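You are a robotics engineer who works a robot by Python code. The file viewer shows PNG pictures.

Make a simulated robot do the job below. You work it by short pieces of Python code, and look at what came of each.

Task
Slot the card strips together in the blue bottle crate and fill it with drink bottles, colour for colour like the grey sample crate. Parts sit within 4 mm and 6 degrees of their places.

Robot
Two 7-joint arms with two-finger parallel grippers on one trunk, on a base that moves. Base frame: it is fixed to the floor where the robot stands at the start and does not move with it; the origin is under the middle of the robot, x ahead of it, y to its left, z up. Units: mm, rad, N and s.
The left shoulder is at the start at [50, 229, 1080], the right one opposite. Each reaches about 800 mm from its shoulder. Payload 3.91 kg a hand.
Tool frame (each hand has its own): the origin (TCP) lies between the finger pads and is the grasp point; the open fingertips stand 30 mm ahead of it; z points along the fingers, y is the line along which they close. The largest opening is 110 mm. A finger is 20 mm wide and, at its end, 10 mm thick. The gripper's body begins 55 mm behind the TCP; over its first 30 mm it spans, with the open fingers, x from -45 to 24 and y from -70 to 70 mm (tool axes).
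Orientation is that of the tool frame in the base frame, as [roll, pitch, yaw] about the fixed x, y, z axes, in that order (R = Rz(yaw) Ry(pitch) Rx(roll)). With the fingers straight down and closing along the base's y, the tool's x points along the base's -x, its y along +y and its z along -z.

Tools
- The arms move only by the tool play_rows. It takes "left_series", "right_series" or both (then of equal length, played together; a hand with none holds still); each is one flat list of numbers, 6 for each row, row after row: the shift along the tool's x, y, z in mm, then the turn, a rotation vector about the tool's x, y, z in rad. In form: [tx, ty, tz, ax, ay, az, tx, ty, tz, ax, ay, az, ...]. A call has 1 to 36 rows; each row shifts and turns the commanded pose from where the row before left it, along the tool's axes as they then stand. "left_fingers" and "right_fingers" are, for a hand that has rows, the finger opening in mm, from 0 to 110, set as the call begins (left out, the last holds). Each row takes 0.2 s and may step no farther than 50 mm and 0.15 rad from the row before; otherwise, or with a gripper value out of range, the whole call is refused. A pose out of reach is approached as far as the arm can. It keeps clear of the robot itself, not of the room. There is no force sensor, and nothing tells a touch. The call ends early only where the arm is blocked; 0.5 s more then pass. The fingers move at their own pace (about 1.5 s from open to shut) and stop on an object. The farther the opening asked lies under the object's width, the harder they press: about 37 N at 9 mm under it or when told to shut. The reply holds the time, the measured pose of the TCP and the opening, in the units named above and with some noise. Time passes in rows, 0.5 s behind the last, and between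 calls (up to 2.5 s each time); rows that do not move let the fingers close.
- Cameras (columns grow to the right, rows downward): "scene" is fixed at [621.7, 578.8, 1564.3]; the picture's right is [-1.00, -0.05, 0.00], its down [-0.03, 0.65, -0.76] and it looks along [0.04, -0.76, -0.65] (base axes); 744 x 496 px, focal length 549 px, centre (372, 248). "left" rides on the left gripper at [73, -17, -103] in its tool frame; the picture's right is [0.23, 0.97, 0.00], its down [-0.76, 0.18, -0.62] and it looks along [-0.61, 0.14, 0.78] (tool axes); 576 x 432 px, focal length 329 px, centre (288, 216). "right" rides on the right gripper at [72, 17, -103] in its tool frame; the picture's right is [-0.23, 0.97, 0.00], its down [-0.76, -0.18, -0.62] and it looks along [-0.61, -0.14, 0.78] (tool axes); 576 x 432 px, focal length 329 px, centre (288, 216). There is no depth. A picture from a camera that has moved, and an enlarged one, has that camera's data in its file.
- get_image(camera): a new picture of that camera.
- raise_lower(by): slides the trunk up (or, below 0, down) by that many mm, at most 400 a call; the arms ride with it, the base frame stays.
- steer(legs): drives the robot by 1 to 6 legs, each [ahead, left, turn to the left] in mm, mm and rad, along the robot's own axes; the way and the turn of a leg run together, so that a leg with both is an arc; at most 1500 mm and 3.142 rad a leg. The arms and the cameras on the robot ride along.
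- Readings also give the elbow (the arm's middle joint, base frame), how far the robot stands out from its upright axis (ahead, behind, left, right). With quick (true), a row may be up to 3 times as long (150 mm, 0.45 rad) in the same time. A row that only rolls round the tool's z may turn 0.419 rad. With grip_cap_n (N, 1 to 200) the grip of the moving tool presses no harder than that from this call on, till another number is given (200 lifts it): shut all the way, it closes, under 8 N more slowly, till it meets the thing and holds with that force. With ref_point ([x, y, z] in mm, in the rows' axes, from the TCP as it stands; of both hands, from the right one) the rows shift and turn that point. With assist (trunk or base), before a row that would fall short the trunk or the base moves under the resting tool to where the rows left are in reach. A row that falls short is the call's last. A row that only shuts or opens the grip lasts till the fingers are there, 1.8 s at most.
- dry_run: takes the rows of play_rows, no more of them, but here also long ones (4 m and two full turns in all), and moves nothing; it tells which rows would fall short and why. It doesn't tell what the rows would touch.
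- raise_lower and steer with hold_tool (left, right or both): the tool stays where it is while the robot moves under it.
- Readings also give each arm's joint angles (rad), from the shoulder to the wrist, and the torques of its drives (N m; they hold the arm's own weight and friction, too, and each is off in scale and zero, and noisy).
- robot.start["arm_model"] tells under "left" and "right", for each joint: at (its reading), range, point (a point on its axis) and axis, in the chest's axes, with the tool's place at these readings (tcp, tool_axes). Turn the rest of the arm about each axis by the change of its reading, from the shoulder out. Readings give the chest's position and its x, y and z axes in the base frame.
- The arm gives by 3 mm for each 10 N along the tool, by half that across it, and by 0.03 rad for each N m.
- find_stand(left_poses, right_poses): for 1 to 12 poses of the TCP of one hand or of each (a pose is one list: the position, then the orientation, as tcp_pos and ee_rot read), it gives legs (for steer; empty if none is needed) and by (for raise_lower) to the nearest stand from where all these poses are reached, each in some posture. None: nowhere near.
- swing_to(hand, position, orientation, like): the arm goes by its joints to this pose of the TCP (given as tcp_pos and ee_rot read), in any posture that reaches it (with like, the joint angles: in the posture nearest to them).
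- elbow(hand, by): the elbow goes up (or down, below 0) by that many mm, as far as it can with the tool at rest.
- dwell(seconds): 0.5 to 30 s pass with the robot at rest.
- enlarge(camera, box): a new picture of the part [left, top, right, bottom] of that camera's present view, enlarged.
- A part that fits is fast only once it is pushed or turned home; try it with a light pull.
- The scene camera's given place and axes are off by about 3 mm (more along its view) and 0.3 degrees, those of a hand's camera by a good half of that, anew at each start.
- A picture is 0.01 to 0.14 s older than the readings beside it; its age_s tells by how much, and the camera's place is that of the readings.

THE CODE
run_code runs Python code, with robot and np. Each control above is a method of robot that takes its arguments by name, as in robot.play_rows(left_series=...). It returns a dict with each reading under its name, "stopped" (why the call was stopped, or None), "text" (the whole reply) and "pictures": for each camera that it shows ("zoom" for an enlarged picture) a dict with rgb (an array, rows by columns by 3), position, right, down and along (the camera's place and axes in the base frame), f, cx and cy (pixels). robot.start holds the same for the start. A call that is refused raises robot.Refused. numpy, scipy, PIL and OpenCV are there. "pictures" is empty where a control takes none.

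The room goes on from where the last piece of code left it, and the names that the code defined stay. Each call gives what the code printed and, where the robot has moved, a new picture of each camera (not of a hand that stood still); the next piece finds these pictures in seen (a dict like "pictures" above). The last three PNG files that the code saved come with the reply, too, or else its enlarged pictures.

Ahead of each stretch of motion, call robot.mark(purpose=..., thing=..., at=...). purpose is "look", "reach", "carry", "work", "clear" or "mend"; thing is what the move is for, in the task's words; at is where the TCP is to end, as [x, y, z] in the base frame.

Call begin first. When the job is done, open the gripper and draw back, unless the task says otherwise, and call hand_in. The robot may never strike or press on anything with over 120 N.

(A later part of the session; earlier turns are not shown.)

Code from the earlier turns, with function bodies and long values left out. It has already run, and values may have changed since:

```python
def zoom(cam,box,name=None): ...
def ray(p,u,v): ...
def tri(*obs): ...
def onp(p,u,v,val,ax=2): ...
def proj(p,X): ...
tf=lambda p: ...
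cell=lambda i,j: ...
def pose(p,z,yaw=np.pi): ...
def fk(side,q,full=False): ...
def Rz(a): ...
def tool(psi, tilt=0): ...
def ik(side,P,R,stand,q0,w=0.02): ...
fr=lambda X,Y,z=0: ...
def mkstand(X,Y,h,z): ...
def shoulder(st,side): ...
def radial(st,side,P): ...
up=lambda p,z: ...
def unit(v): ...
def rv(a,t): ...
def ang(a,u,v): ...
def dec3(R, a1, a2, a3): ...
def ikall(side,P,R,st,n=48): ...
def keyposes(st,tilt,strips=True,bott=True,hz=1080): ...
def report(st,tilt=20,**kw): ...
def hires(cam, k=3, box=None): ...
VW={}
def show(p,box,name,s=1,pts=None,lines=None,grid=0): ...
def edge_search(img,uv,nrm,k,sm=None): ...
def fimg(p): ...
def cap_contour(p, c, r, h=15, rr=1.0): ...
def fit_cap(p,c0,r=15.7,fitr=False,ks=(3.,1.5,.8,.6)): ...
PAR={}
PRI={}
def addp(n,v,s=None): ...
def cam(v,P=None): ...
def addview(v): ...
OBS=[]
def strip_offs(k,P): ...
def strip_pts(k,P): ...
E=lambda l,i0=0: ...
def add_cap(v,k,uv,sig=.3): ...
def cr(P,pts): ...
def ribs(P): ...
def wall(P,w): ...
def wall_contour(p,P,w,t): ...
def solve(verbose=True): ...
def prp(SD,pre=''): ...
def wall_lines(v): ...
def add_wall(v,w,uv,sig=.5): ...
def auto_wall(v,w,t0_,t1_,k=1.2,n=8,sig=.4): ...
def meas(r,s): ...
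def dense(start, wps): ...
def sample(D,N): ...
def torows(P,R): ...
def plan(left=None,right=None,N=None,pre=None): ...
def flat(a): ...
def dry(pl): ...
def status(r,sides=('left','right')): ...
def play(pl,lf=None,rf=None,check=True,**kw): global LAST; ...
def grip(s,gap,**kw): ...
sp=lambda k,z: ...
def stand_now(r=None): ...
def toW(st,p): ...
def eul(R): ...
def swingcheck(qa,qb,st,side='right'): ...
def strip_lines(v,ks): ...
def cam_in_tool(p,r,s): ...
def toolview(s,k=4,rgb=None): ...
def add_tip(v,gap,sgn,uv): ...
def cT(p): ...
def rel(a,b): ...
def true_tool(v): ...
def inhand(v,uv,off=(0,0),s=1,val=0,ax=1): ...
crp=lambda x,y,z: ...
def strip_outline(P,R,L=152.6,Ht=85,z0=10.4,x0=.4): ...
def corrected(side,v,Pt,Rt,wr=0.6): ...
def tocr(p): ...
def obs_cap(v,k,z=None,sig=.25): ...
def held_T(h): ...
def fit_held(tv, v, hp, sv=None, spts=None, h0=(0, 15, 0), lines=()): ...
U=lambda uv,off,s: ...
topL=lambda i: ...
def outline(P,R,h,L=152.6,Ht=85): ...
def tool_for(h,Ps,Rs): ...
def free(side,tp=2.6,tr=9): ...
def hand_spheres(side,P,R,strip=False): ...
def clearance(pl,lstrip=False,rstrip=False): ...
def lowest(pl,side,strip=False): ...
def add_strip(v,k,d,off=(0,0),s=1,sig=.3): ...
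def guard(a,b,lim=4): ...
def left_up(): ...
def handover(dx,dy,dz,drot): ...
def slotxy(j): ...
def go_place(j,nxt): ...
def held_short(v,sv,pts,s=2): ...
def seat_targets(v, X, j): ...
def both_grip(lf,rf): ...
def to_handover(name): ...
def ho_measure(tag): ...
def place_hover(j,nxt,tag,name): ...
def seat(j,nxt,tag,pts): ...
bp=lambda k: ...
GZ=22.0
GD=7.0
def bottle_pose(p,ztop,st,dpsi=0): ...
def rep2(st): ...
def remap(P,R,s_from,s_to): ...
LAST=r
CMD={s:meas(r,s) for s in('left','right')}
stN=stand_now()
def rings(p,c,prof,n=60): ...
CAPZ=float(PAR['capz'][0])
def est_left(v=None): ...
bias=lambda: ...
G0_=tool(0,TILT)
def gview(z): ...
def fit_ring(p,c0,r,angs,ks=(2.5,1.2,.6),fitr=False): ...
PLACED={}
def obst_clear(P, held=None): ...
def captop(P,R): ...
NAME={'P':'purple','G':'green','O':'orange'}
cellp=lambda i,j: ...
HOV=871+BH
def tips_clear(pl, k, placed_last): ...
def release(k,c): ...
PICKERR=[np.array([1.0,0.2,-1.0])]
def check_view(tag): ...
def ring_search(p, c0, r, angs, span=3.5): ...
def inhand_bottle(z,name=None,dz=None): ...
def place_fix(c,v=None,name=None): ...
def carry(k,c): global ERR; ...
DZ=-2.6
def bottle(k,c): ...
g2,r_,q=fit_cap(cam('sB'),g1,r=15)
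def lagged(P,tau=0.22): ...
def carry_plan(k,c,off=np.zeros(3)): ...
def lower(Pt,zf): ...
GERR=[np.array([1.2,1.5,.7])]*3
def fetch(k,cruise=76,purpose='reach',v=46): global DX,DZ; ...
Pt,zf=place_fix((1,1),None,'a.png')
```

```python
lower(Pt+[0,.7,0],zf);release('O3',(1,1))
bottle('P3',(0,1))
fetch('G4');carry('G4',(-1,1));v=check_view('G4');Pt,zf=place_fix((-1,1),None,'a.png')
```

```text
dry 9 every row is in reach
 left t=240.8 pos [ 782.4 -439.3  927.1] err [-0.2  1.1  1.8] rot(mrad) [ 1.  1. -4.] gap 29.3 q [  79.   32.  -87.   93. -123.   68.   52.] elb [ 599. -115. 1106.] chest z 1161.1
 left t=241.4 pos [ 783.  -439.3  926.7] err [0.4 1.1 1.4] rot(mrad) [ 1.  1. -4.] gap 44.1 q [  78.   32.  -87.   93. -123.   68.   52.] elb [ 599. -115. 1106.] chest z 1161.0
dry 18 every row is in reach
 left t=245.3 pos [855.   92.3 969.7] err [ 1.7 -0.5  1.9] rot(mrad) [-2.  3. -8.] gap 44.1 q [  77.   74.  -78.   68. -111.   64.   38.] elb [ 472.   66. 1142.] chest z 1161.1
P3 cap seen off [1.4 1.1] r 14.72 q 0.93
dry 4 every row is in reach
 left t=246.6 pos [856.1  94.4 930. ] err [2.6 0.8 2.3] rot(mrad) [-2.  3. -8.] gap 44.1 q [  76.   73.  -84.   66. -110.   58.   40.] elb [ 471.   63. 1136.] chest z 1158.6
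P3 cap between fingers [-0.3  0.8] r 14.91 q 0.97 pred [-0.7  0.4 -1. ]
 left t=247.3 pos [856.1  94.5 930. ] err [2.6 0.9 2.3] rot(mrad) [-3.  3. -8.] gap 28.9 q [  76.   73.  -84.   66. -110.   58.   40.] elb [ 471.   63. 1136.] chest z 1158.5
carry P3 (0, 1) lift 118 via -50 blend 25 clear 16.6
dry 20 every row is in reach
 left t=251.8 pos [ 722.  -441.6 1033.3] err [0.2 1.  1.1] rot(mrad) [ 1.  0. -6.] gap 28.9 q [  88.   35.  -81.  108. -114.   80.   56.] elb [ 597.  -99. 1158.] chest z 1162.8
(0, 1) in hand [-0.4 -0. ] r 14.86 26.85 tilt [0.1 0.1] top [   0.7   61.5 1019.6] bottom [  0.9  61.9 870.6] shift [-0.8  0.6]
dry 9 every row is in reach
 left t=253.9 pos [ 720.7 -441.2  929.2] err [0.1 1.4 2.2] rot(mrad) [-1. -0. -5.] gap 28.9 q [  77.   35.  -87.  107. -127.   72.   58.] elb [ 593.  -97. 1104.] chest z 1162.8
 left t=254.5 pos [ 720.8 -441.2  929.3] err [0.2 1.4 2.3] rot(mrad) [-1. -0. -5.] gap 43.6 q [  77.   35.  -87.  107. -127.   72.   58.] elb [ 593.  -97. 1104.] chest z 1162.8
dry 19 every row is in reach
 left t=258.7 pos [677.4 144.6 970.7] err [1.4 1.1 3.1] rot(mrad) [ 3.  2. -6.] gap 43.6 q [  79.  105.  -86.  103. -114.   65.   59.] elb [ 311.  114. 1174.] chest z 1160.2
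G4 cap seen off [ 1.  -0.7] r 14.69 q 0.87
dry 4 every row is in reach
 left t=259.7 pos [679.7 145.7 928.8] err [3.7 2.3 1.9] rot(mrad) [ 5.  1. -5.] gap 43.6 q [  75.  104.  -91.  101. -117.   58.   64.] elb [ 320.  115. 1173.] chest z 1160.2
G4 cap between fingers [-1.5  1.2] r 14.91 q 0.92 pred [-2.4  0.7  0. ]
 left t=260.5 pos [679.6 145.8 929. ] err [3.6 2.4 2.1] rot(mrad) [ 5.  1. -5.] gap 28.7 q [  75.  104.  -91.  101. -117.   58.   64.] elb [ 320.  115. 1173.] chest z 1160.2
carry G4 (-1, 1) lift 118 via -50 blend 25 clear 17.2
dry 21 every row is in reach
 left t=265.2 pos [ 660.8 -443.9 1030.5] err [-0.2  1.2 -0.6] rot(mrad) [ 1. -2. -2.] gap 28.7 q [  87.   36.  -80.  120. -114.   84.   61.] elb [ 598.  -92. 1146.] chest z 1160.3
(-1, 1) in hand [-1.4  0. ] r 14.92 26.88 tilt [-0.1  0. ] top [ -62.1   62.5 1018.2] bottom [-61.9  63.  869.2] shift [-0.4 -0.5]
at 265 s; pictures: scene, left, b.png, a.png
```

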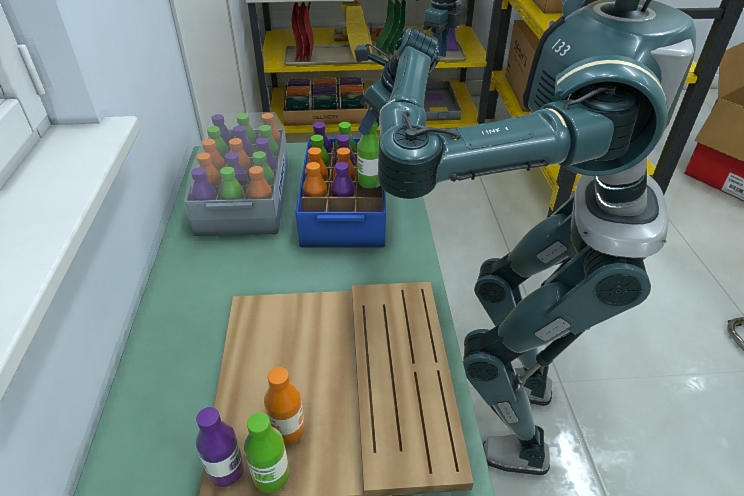

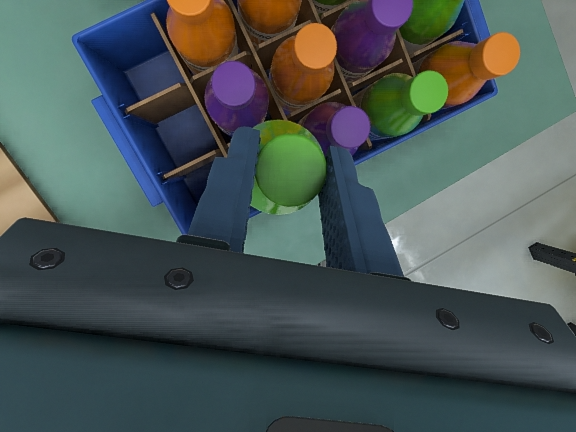

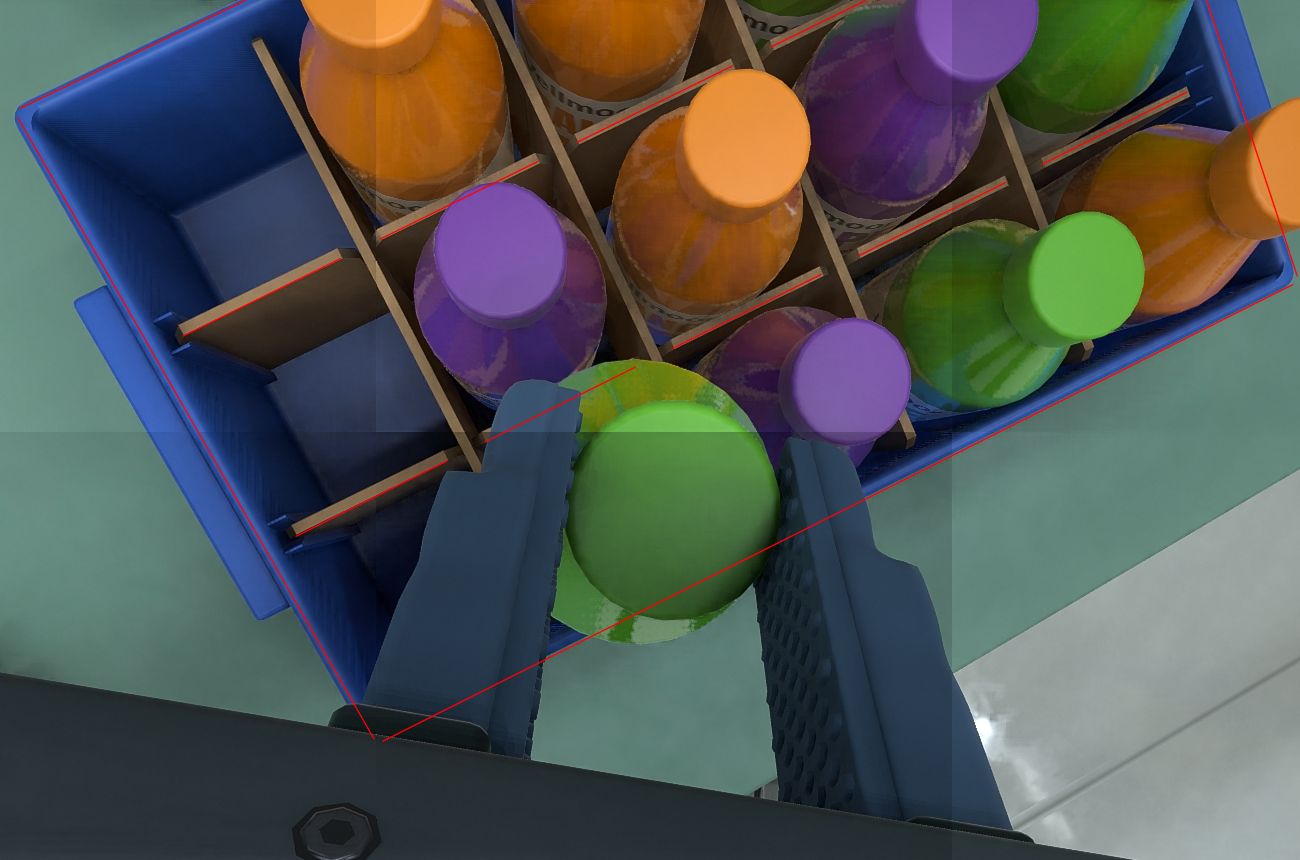

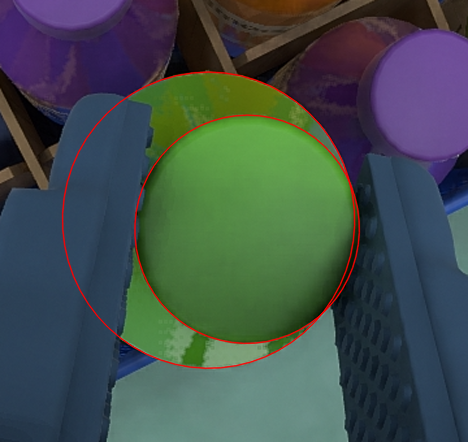

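```python
lower(Pt+[.4,.6,0],zf);release('G4',(-1,1))
fetch('O4');carry('O4',(-1,2));Pt,zf=place_fix((-1,2));lower(Pt+[.2,.4,0],zf);release('O4',(-1,2))
fetch('G3');carry('G3',(0,2));v=check_view('G3');Pt,zf=place_fix((0,2),None,'a.png')
```

```text
dry 9 every row is in reach
 left t=267.3 pos [ 660.3 -444.7  928.2] err [-0.3  0.8  0.9] rot(mrad) [ 2. -2. -3.] gap 28.7 q [  76.   36.  -88.  118. -130.   76.   63.] elb [ 588.  -89. 1098.] chest z 1161.3
 left t=267.9 pos [ 660.3 -444.9  928.4] err [-0.3  0.6  1.1] rot(mrad) [ 2. -2. -3.] gap 43.6 q [  76.   36.  -88.  118. -130.   76.   63.] elb [ 588.  -91. 1100.] chest z 1161.4
dry 19 every row is in reach
 left t=272.1 pos [765.7 103.  968.2] err [3.5 1.1 0.9] rot(mrad) [ 2. -3. -3.] gap 43.6 q [  69.   91.  -74.   91. -113.   65.   52.] elb [ 388.  103. 1157.] chest z 1159.4
O4 cap seen off [ 0.7 -0.8] r 14.74 q 0.8
dry 4 every row is in reach
 left t=273.4 pos [763.3 101.5 927.8] err [ 1.4 -0.3  0.4] rot(mrad) [ 4. -2. -2.] gap 43.6 q [  65.   90.  -77.   90. -115.   59.   56.] elb [ 394.  100. 1154.] chest z 1159.4
O4 cap between fingers [0.8 0.3] r 14.8 q 0.97 pred [0.8 0.1 0.7]
 left t=274.1 pos [763.2 101.6 927.7] err [ 1.3 -0.2  0.3] rot(mrad) [ 4. -2. -2.] gap 29.4 q [  65.   90.  -77.   90. -115.   59.   56.] elb [ 394.  100. 1154.] chest z 1159.4
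carry O4 (-1, 2) lift 118 via 0 blend 70 clear 19.6
dry 18 every row is in reach
 left t=278.3 pos [ 655.2 -380.5 1033.2] err [0.1 2.5 1.8] rot(mrad) [ 1.  3. -1.] gap 29.4 q [  79.   45.  -70.  128. -116.   91.   63.] elb [ 572.  -47. 1121.] chest z 1160.9
(-1, 2) in hand [0.9 0.1] r 14.83 26.76 tilt [-0.1 -0.1] top [ -61.6  125.9 1021.3] bottom [-62.6 126.  872.3] shift [-0.1 -1.7]
dry 10 every row is in reach
 left t=280.6 pos [ 655.6 -383.2  926.4] err [0.8 1.8 1.9] rot(mrad) [ 2. -3.  2.] gap 29.4 q [  68.   46.  -80.  127. -133.   81.   65.] elb [ 558.  -38. 1075.] chest z 1158.1
 left t=281.2 pos [ 654.6 -384.   924.5] err [-0.2  1.  -0. ] rot(mrad) [ 2. -3.  1.] gap 44.1 q [  67.   46.  -80.  126. -133.   81.   65.] elb [ 558.  -41. 1075.] chest z 1157.9
dry 19 every row is in reach
 left t=285.4 pos [778.7 178.4 969.1] err [2.9 2.  1.8] rot(mrad) [-2.  4. -2.] gap 44.1 q [  61.   87.  -64.   74. -110.   64.   43.] elb [ 405.  100. 1149.] chest z 1159.0
G3 cap seen off [0.4 0.1] r 14.84 q 0.93
dry 4 every row is in reach
 left t=286.7 pos [777.9 178.8 926.8] err [ 2.3  2.6 -0.6] rot(mrad) [-1.  2. -2.] gap 44.1 q [  56.   86.  -67.   73. -110.   57.   45.] elb [ 407.   98. 1142.] chest z 1159.0
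G3 cap between fingers [-0.1 -0.4] r 14.77 q 1.0 pred [ 0.3 -1.1  1.9]
 left t=287.4 pos [777.9 178.7 926.6] err [ 2.3  2.5 -0.8] rot(mrad) [-1.  3. -2.] gap 28.6 q [  56.   86.  -67.   73. -110.   57.   45.] elb [ 407.   98. 1142.] chest z 1159.0
carry G3 (0, 2) lift 118 via 0 blend 25 clear 17.2
dry 20 every row is in reach
 left t=291.8 pos [ 718.2 -380.3 1029.8] err [ 0.4  1.7 -0. ] rot(mrad) [-4. -1. -8.] gap 28.6 q [  74.   42.  -64.  115. -120.   92.   54.] elb [ 580.  -63. 1098.] chest z 1158.9
(0, 2) in hand [-0.1  0.1] r 14.81 26.76 tilt [ 0.  -0.2] top [   0.3  124.7 1019.4] bottom [  0.1 123.9 870.4] shift [-0.  0.]
at 292 s; pictures: scene, left, b.png, a.png
```

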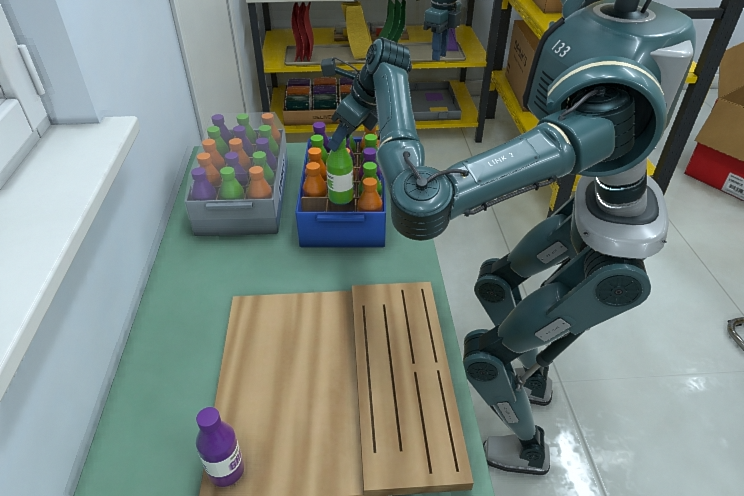

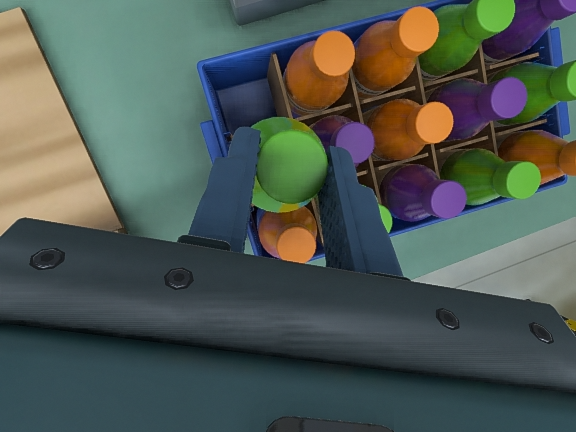

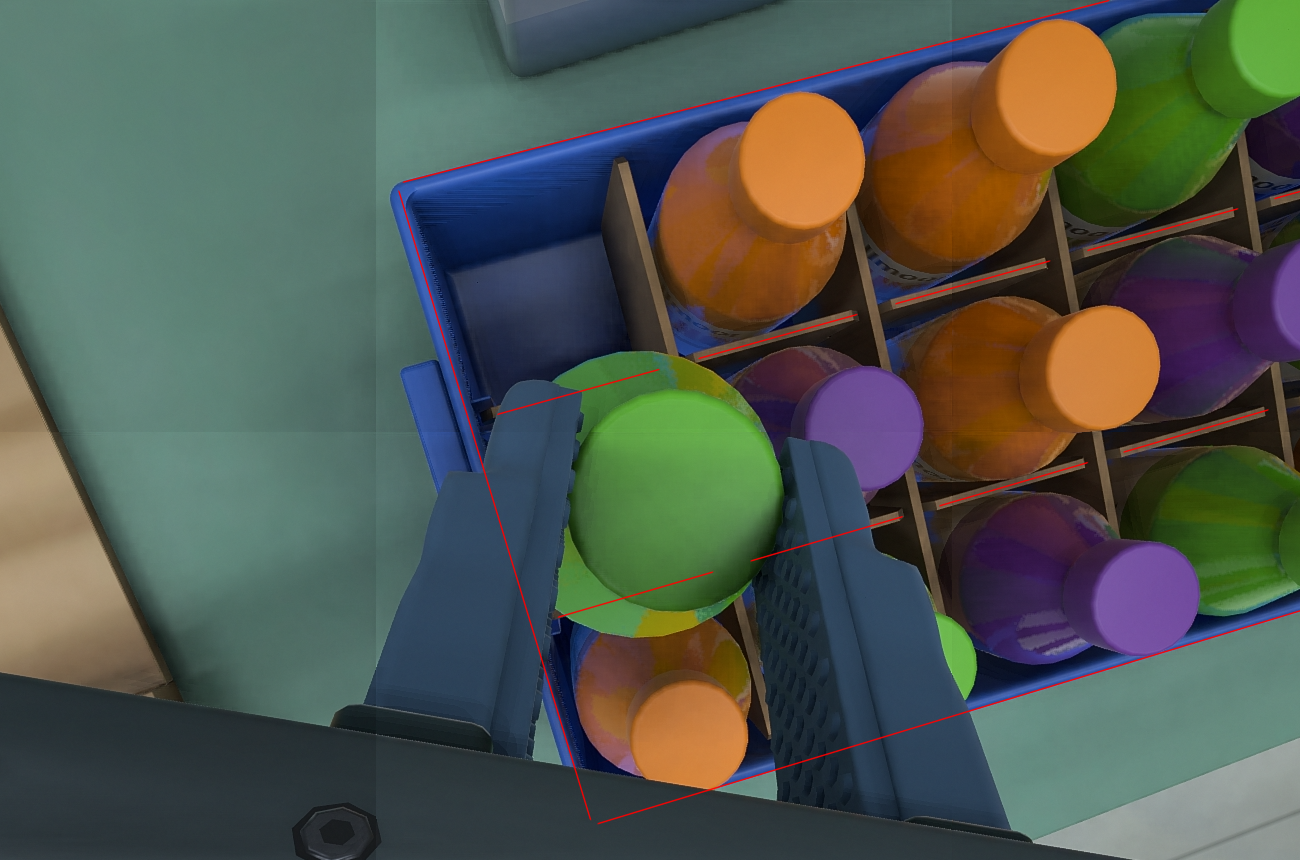

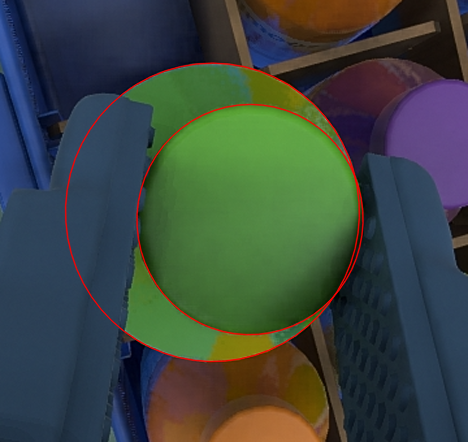

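```python
lower(Pt+[.2,.8,0],zf);release('G3',(0,2))
fetch('P4');carry('P4',(1,2));v=check_view('P4');Pt,zf=place_fix((1,2),None,'a.png')
```

```text
dry 9 every row is in reach
 left t=293.8 pos [ 717.3 -381.3  926. ] err [-0.2  0.4  1.2] rot(mrad) [-3. -3. -8.] gap 28.6 q [  63.   43.  -71.  114. -133.   80.   56.] elb [ 557.  -53. 1057.] chest z 1159.7
 left t=294.4 pos [ 718.  -381.2  923.8] err [ 0.5  0.5 -1. ] rot(mrad) [ 1. -2. -8.] gap 44.4 q [  63.   43.  -71.  114. -133.   80.   56.] elb [ 560.  -50. 1056.] chest z 1159.4
dry 19 every row is in reach
 left t=298.7 pos [848.  172.1 969.1] err [3.7 0.8 1.3] rot(mrad) [ 1.  1. -5.] gap 44.4 q [  64.   72.  -56.   54. -116.   67.   29.] elb [ 475.   63. 1119.] chest z 1159.7
P4 cap seen off [ 0.7 -0.6] r 14.65 q 0.98
dry 4 every row is in reach
 left t=299.9 pos [846.8 172.2 927.8] err [ 2.8  0.7 -0. ] rot(mrad) [ 2. -0. -5.] gap 44.4 q [  59.   71.  -56.   52. -115.   61.   30.] elb [ 473.   61. 1108.] chest z 1159.7
P4 cap between fingers [0.8 0.8] r 14.87 q 0.98 pred [-0.   0.9  0.4]
 left t=300.7 pos [846.8 171.8 928.9] err [2.8 0.3 1.1] rot(mrad) [ 2. -0. -5.] gap 29.3 q [  59.   71.  -56.   53. -115.   61.   30.] elb [ 472.   62. 1108.] chest z 1159.7
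carry P4 (1, 2) lift 118 via 25 blend 25 clear 18.4
dry 20 every row is in reach
 left t=305.0 pos [ 779.4 -378.2 1032.1] err [0.2 1.7 0.5] rot(mrad) [ 3. -4. -8.] gap 29.3 q [  75.   38.  -64.  102. -122.   89.   47.] elb [ 584.  -81. 1103.] chest z 1162.2
(1, 2) in hand [0.8 0.1] r 14.78 26.69 tilt [-0.1 -0. ] top [  63.1  123.7 1020.8] bottom [ 63.3 124.1 871.8] shift [-0.6  0.2]
at 305 s; pictures: scene, left, b.png, a.png
```

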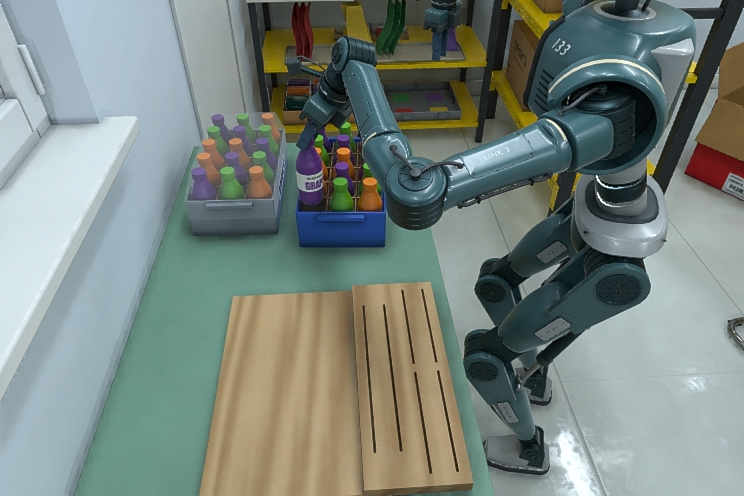

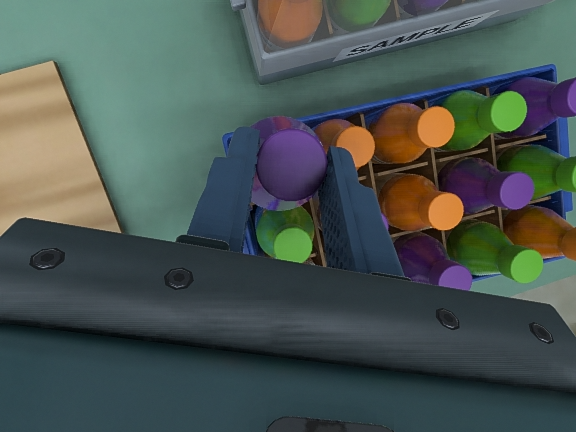

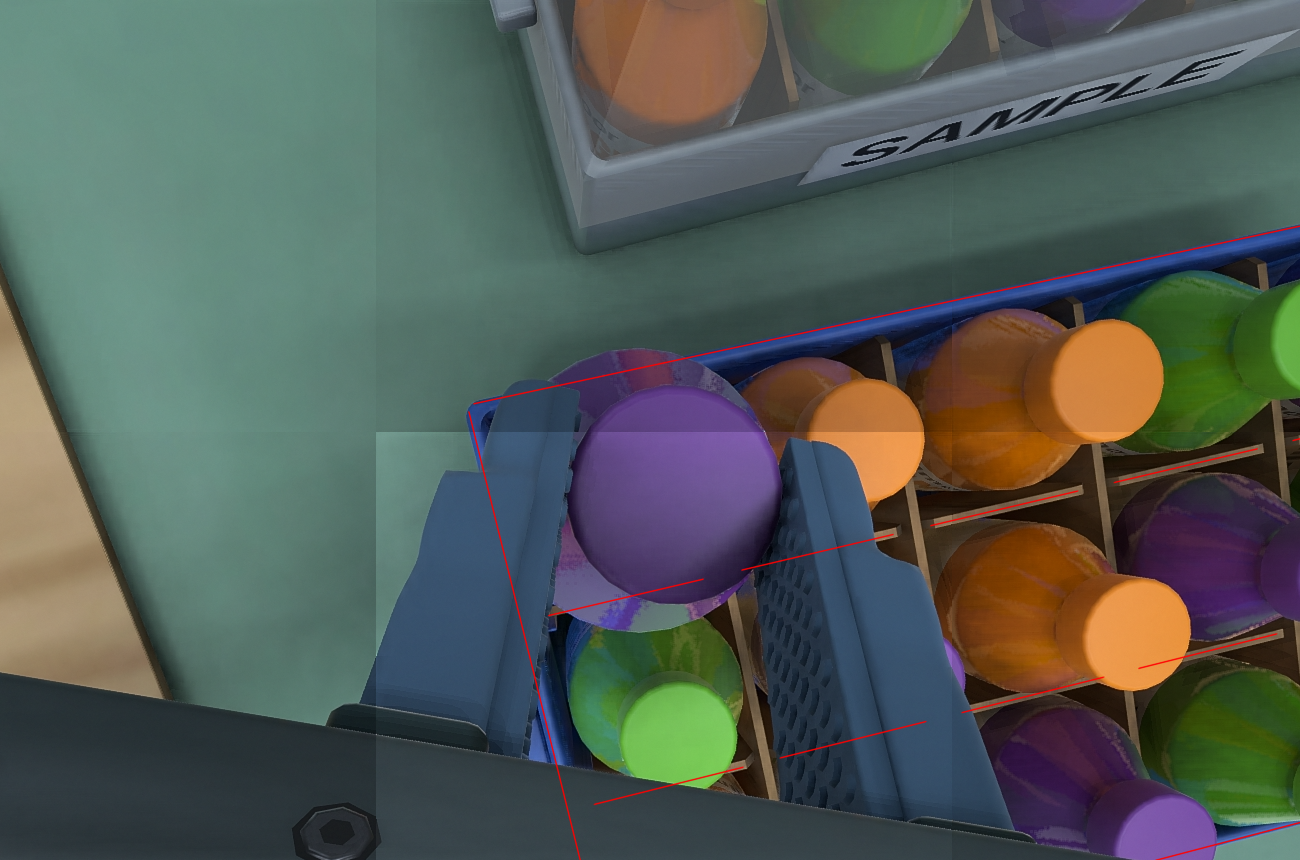

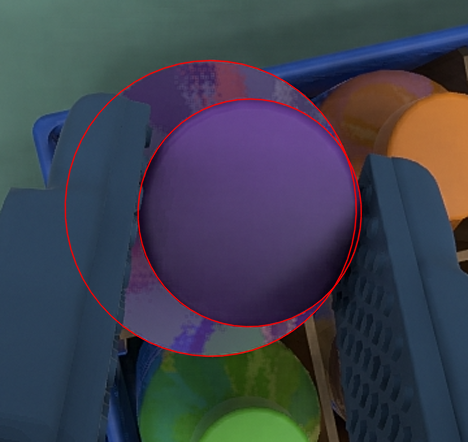

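```python
lower(Pt+[.2,.5,0],zf)
Pend=np.array([560,-70,1030.])
robot.mark(purpose='clear',thing='purple bottle and the filled blue crate',at=Pend.tolist())
r=grip('left',44);assert r['left_finger_gap']>40;PLACED[(1,2)]='P4'
P0,R0_=CMD['left']
pl=plan(left=[dict(p=P0+[0,0,28],R=R0_,v=18,b=0),dict(p=P0+[0,0,95],b=(55,60)),dict(p=Pend,R=tool(radial(stN,'left',Pend),5))])
play(pl)
VW['sF']=hires('scene',6,[186,83,434,248])
p=cam('sF');L=[];img=VW['sF']['rgb']
def colour(p,X):
    u,v=proj(p,X).round().astype(int);c=p['rgb'][v-3:v+4,u-3:u+4].reshape(-1,3).mean(0)
    return 'G' if c[1]>max(c[0],c[2]) else ('O' if c[0]>c[2] else 'P')
for j in(-2,-1,0,1,2):
    row=[]
    for i in(1,0,-1):
        c,r_,q=fit_cap(p,crp(62*i,62*j,915.3),r=15,ks=(2.5,1.5,.8,.6));L.append(cap_contour(p,c,15)[0][:48])
        row.append(f"{colour(p,c)} {(tocr(c)[:2]-[62*i,62*j]).round(1)} q{q:.1f}")
    print(j,' | '.join(row))
show(VW['sF'],[1080,620,2400,1500],'a.png',1.2)
show(VW['sF'],[1740,680,2400,1500],'b.png',1.6,lines=L+wall_lines('sF')+strip_lines('sF',['LA','LB']))
```

```text
dry 9 every row is in reach
 left t=307.3 pos [ 777.1 -378.3  928. ] err [-1.2  1.5  2.7] rot(mrad) [-3. -7. -7.] gap 29.3 q [  65.   40.  -70.  101. -131.   77.   50.] elb [ 569.  -68. 1059.] chest z 1160.4
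 left t=307.9 pos [ 777.7 -377.2  924.8] err [-0.6  2.6 -0.5] rot(mrad) [ -4.   3. -10.] gap 44.2 q [  65.   40.  -70.  101. -130.   77.   50.] elb [ 570.  -69. 1057.] chest z 1160.2
dry 13 every row is in reach
 left t=311.0 pos [ 560.7  -66.7 1030.1] err [0.7 3.3 0.1] rot(mrad) [-4.  0. -5.] gap 44.2 q [ 63. 107. -54. 133. -82.  90.  67.] elb [ 308.  113. 1203.] chest z 1157.7
tile mismatch 2231.6 1488.0 3290.1 2232.0 1488.0 3291.4
tile mismatch 2231.9 1488.0 3290.1 2232.0 1488.0 3291.4
tile mismatch 2232.1 1488.0 3290.1 2232.0 1488.0 3291.4
-2 P [0.7 2.3] q1.0 | G [0.1 2.2] q1.0 | O [-0.2  1.6] q1.0
-1 G [1.2 3.6] q1.0 | P [1.  2.7] q1.0 | G [-1.7 -0.1] q0.9
0 O [1.7 0.2] q1.0 | O [-1.7  1.1] q1.0 | P [0.5 0.8] q0.9
1 O [0.2 1.3] q0.9 | P [-0.3  0.8] q1.0 | G [-0.1  0.5] q1.0
2 P [-0.7 -0.1] q1.0 | G [ 0.1 -0.2] q1.0 | O [-0.1 -0.1] q1.0
at 311 s; pictures: scene, left, a.png, b.png
```

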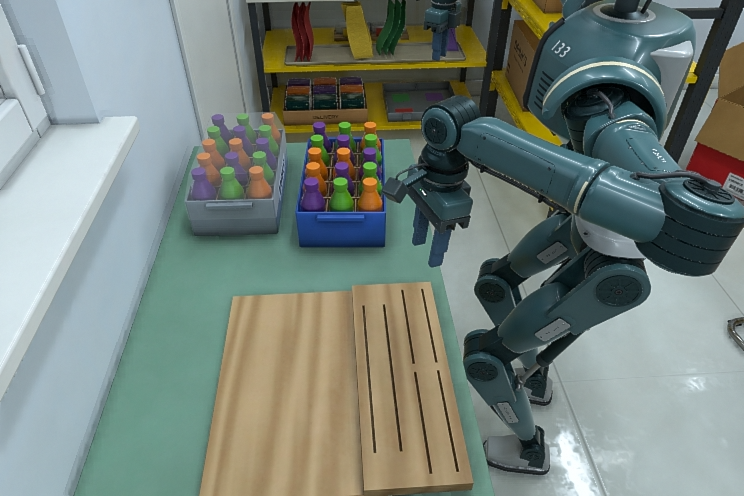

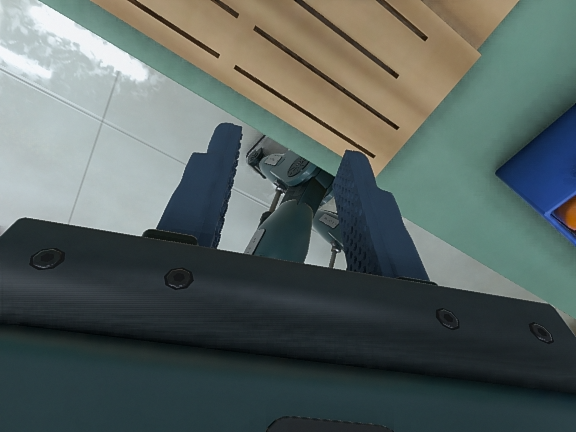

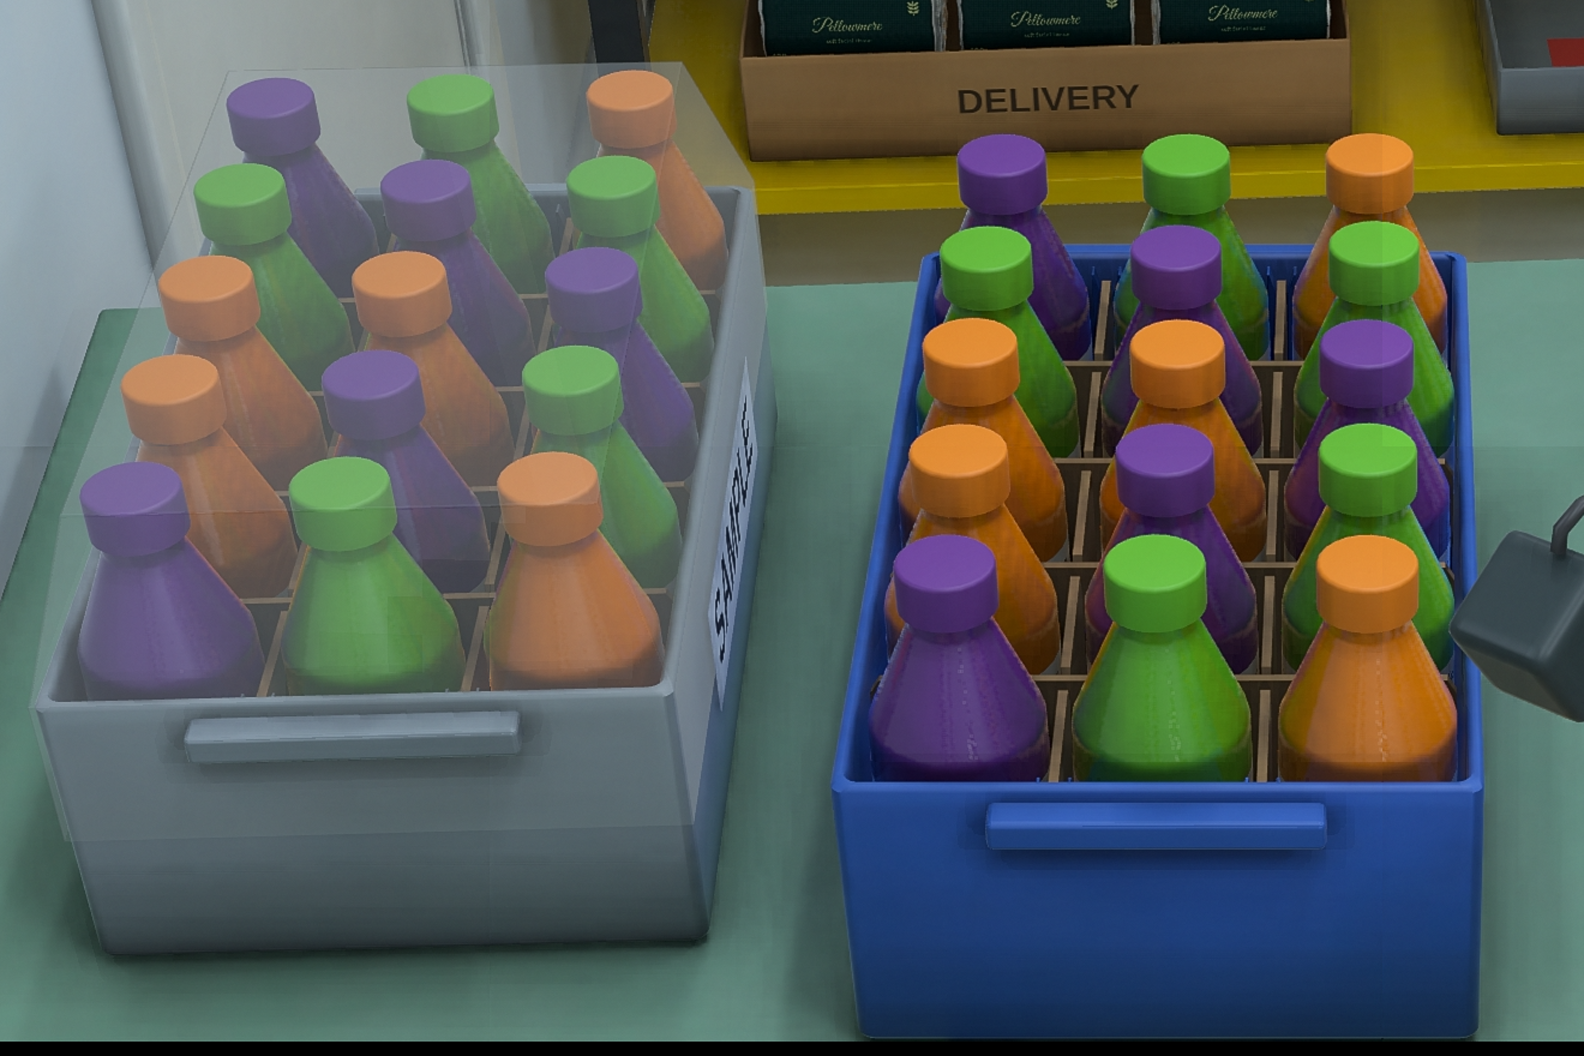

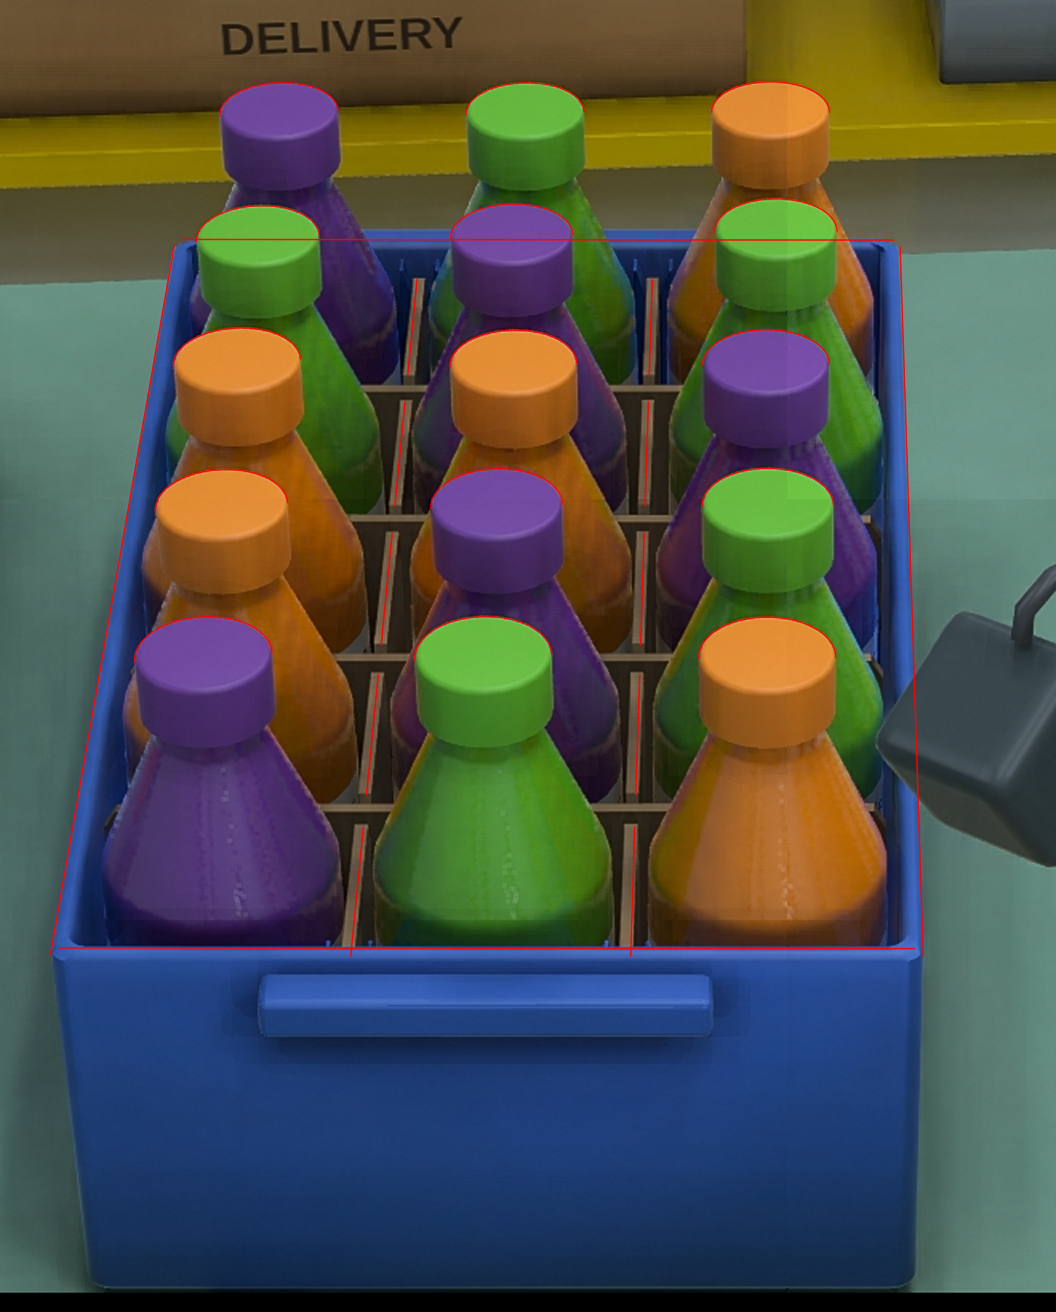

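```python
print(list(VW.keys())[-30:])
for nm in ['lP1','lO2','lO3','lG2']:
    try:
        c=cam(nm)
        for (i,j) in [(1,-1),(0,-1),(1,-2),(0,-2),(1,0)]:
            try:
                r=fit_cap(c,crp(62*i,62*j,915),r=15)
                print(nm,(i,j),r)
            except Exception as e:
                print(nm,(i,j),'err',repr(e)[:80])
    except Exception as e:
        print(nm,'err',repr(e)[:100])
r=robot.get_image(camera='scene')
from PIL import Image
Image.fromarray(r['pictures']['scene']['rgb']).save('final_scene.png')
```

```text
['lQ', 'zQ', 'lH3', 'rH3', 'rR', 'lR', 'zR', 'lH4', 'rH4', 'rS', 'zS', 'rU', 'lE', 'zG4', 'tmp', 'g0', 'lF', 'zb1', 'lG0', 'lO0', 'lP1', 'lG', 'sB', 'lG2', 'lO2', 'lO3', 'lG4', 'lG3', 'lP4', 'sF']
lP1 (1, -1) (array([ 800.1, -566.6,  915. ]), 15, 1.0)
lP1 (0, -1) (array([ 736.9, -569.9,  915. ]), 15, 0.875)
lP1 (1, -2) (array([ 802.1, -630.2,  915. ]), 15, 0.984375)
lP1 (0, -2) (array([ 739.3, -632.8,  915. ]), 15, 0.9375)
lP1 (1, 0) (array([ 797.2, -505.3,  915. ]), 15, 0.875)
lO2 (1, -1) (array([ 800.5, -567.1,  915. ]), 15, 0.984375)
lO2 (0, -1) (array([ 738.3, -570.5,  915. ]), 15, 1.0)
lO2 (1, -2) (array([ 802.8, -630.7,  915. ]), 15, 0.953125)
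lO2 (0, -2) (array([ 740. , -633.4,  915. ]), 15, 1.0)
lO2 (1, 0) (array([ 798.5, -508.1,  915. ]), 15, 0.9791666666666666)
lO3 (1, -1) (array([ 799.1, -565.2,  915. ]), 15, 1.0)
lO3 (0, -1) (array([ 736.9, -568.7,  915. ]), 15, 0.96875)
lO3 (1, -2) (array([ 801.3, -628.5,  915. ]), 15, 1.0)
lO3 (0, -2) (array([ 738.6, -631.4,  915. ]), 15, 1.0)
lO3 (1, 0) (array([ 797. , -506.2,  915. ]), 15, 0.9375)
lG2 (1, -1) (array([ 799.5, -565.7,  915. ]), 15, 0.96875)
lG2 (0, -1) (array([ 737.2, -569.1,  915. ]), 15, 0.8958333333333334)
lG2 (1, -2) (array([ 802.1, -629.5,  915. ]), 15, 1.0)
lG2 (0, -2) (array([ 738.8, -632.2,  915. ]), 15, 1.0)
lG2 (1, 0) (array([ 792.7, -507.5,  915. ]), 15, 0.90625)
at 311 s; pictures: final_scene.png
```

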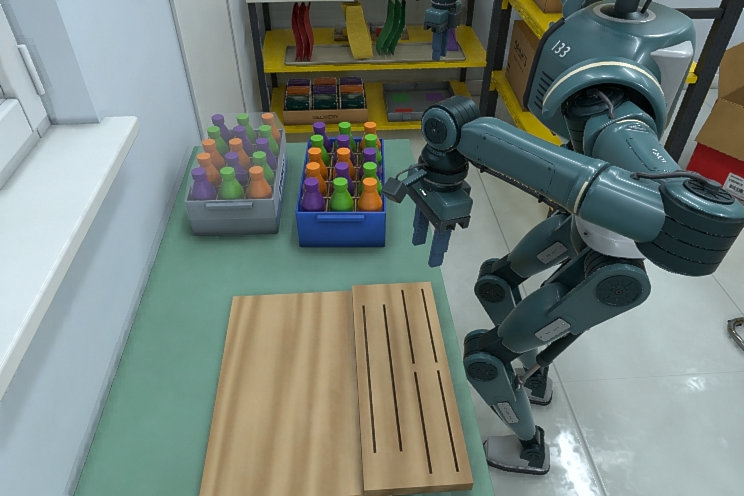

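```python
for nm in ['lP1','lO2','lO3','lG2','lG4','lG3','lP4']:
    c=cam(nm); out=[]
    for (i,j) in [(1,-2),(0,-2),(-1,-2),(1,-1),(0,-1),(-1,-1)]:
        try:
            p,_,q=fit_cap(c,crp(62*i,62*j,915),r=15)
            t=np.array(tocr(p))
            out.append(((i,j),np.round(t[:2]-[62*i,62*j],1).tolist(),round(q,2)))
        except Exception as e:
            out.append(((i,j),'err'))
    print(nm,out)
r=robot.enlarge(camera='scene',box=[175,100,405,253])
Image.fromarray(r['pictures']['zoom']['rgb']).save('final_zoom.png')
```

```text
lP1 [((1, -2), [1.3, 0.2], 0.98), ((0, -2), [0.4, 0.3], 0.94), ((-1, -2), [-0.3, -0.2], 0.97), ((1, -1), [2.0, 1.8], 1.0), ((0, -1), [0.7, 1.3], 0.88), ((-1, -1), [0.6, 0.4], 0.89)]
lO2 [((1, -2), [1.9, -0.3], 0.95), ((0, -2), [1.1, -0.3], 1.0), ((-1, -2), [0.4, -1.1], 1.0), ((1, -1), [2.4, 1.3], 0.98), ((0, -1), [2.1, 0.5], 1.0), ((-1, -1), [-1.0, -2.2], 0.98)]
lO3 [((1, -2), [0.5, 1.9], 1.0), ((0, -2), [-0.2, 1.7], 1.0), ((-1, -2), [-0.8, 0.9], 1.0), ((1, -1), [1.1, 3.3], 1.0), ((0, -1), [0.8, 2.4], 0.97), ((-1, -1), [-2.3, -0.3], 1.0)]
lG2 [((1, -2), [1.3, 0.9], 1.0), ((0, -2), [-0.1, 1.0], 1.0), ((-1, -2), [-0.9, 0.3], 1.0), ((1, -1), [1.4, 2.7], 0.97), ((0, -1), [1.0, 2.1], 0.9), ((-1, -1), [0.2, -0.0], 0.98)]
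lG4 [((1, -2), [0.4, -0.5], 0.91), ((0, -2), [-1.8, -0.8], 1.0), ((-1, -2), [0.0, 0.9], 1.0), ((1, -1), [-0.3, -1.6], 0.94), ((0, -1), [1.6, 1.8], 0.92), ((-1, -1), [-1.3, -0.6], 0.98)]
lG3 [((1, -2), [1.0, 0.1], 0.97), ((0, -2), [-1.6, -1.7], 0.81), ((-1, -2), [-2.5, -5.0], 0.69), ((1, -1), [1.2, 4.4], 0.97), ((0, -1), [1.0, 3.7], 1.0), ((-1, -1), [-1.6, 1.0], 1.0)]
lP4 [((1, -2), [1.1, -1.6], 0.83), ((0, -2), [-0.4, -3.5], 0.83), ((-1, -2), [2.1, 1.4], 0.8), ((1, -1), [1.8, 1.0], 1.0), ((0, -1), [1.2, 0.1], 0.98), ((-1, -1), [-2.1, -2.7], 1.0)]
at 311 s; pictures: final_zoom.png
```

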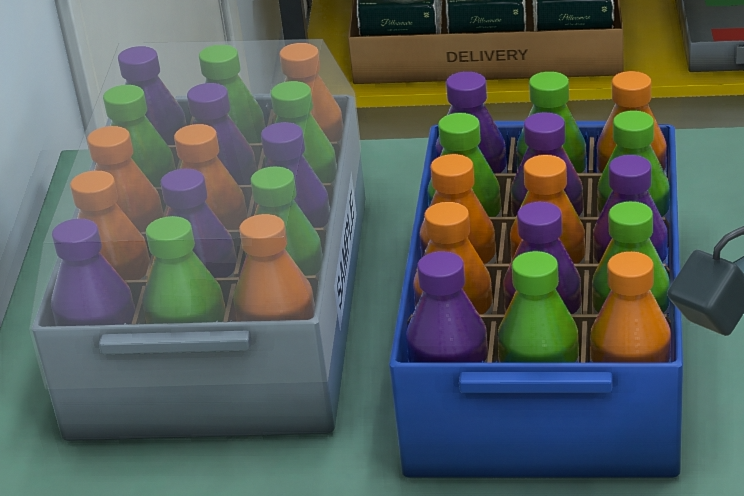

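Request:
hand_in()

```text
Handed in.
```

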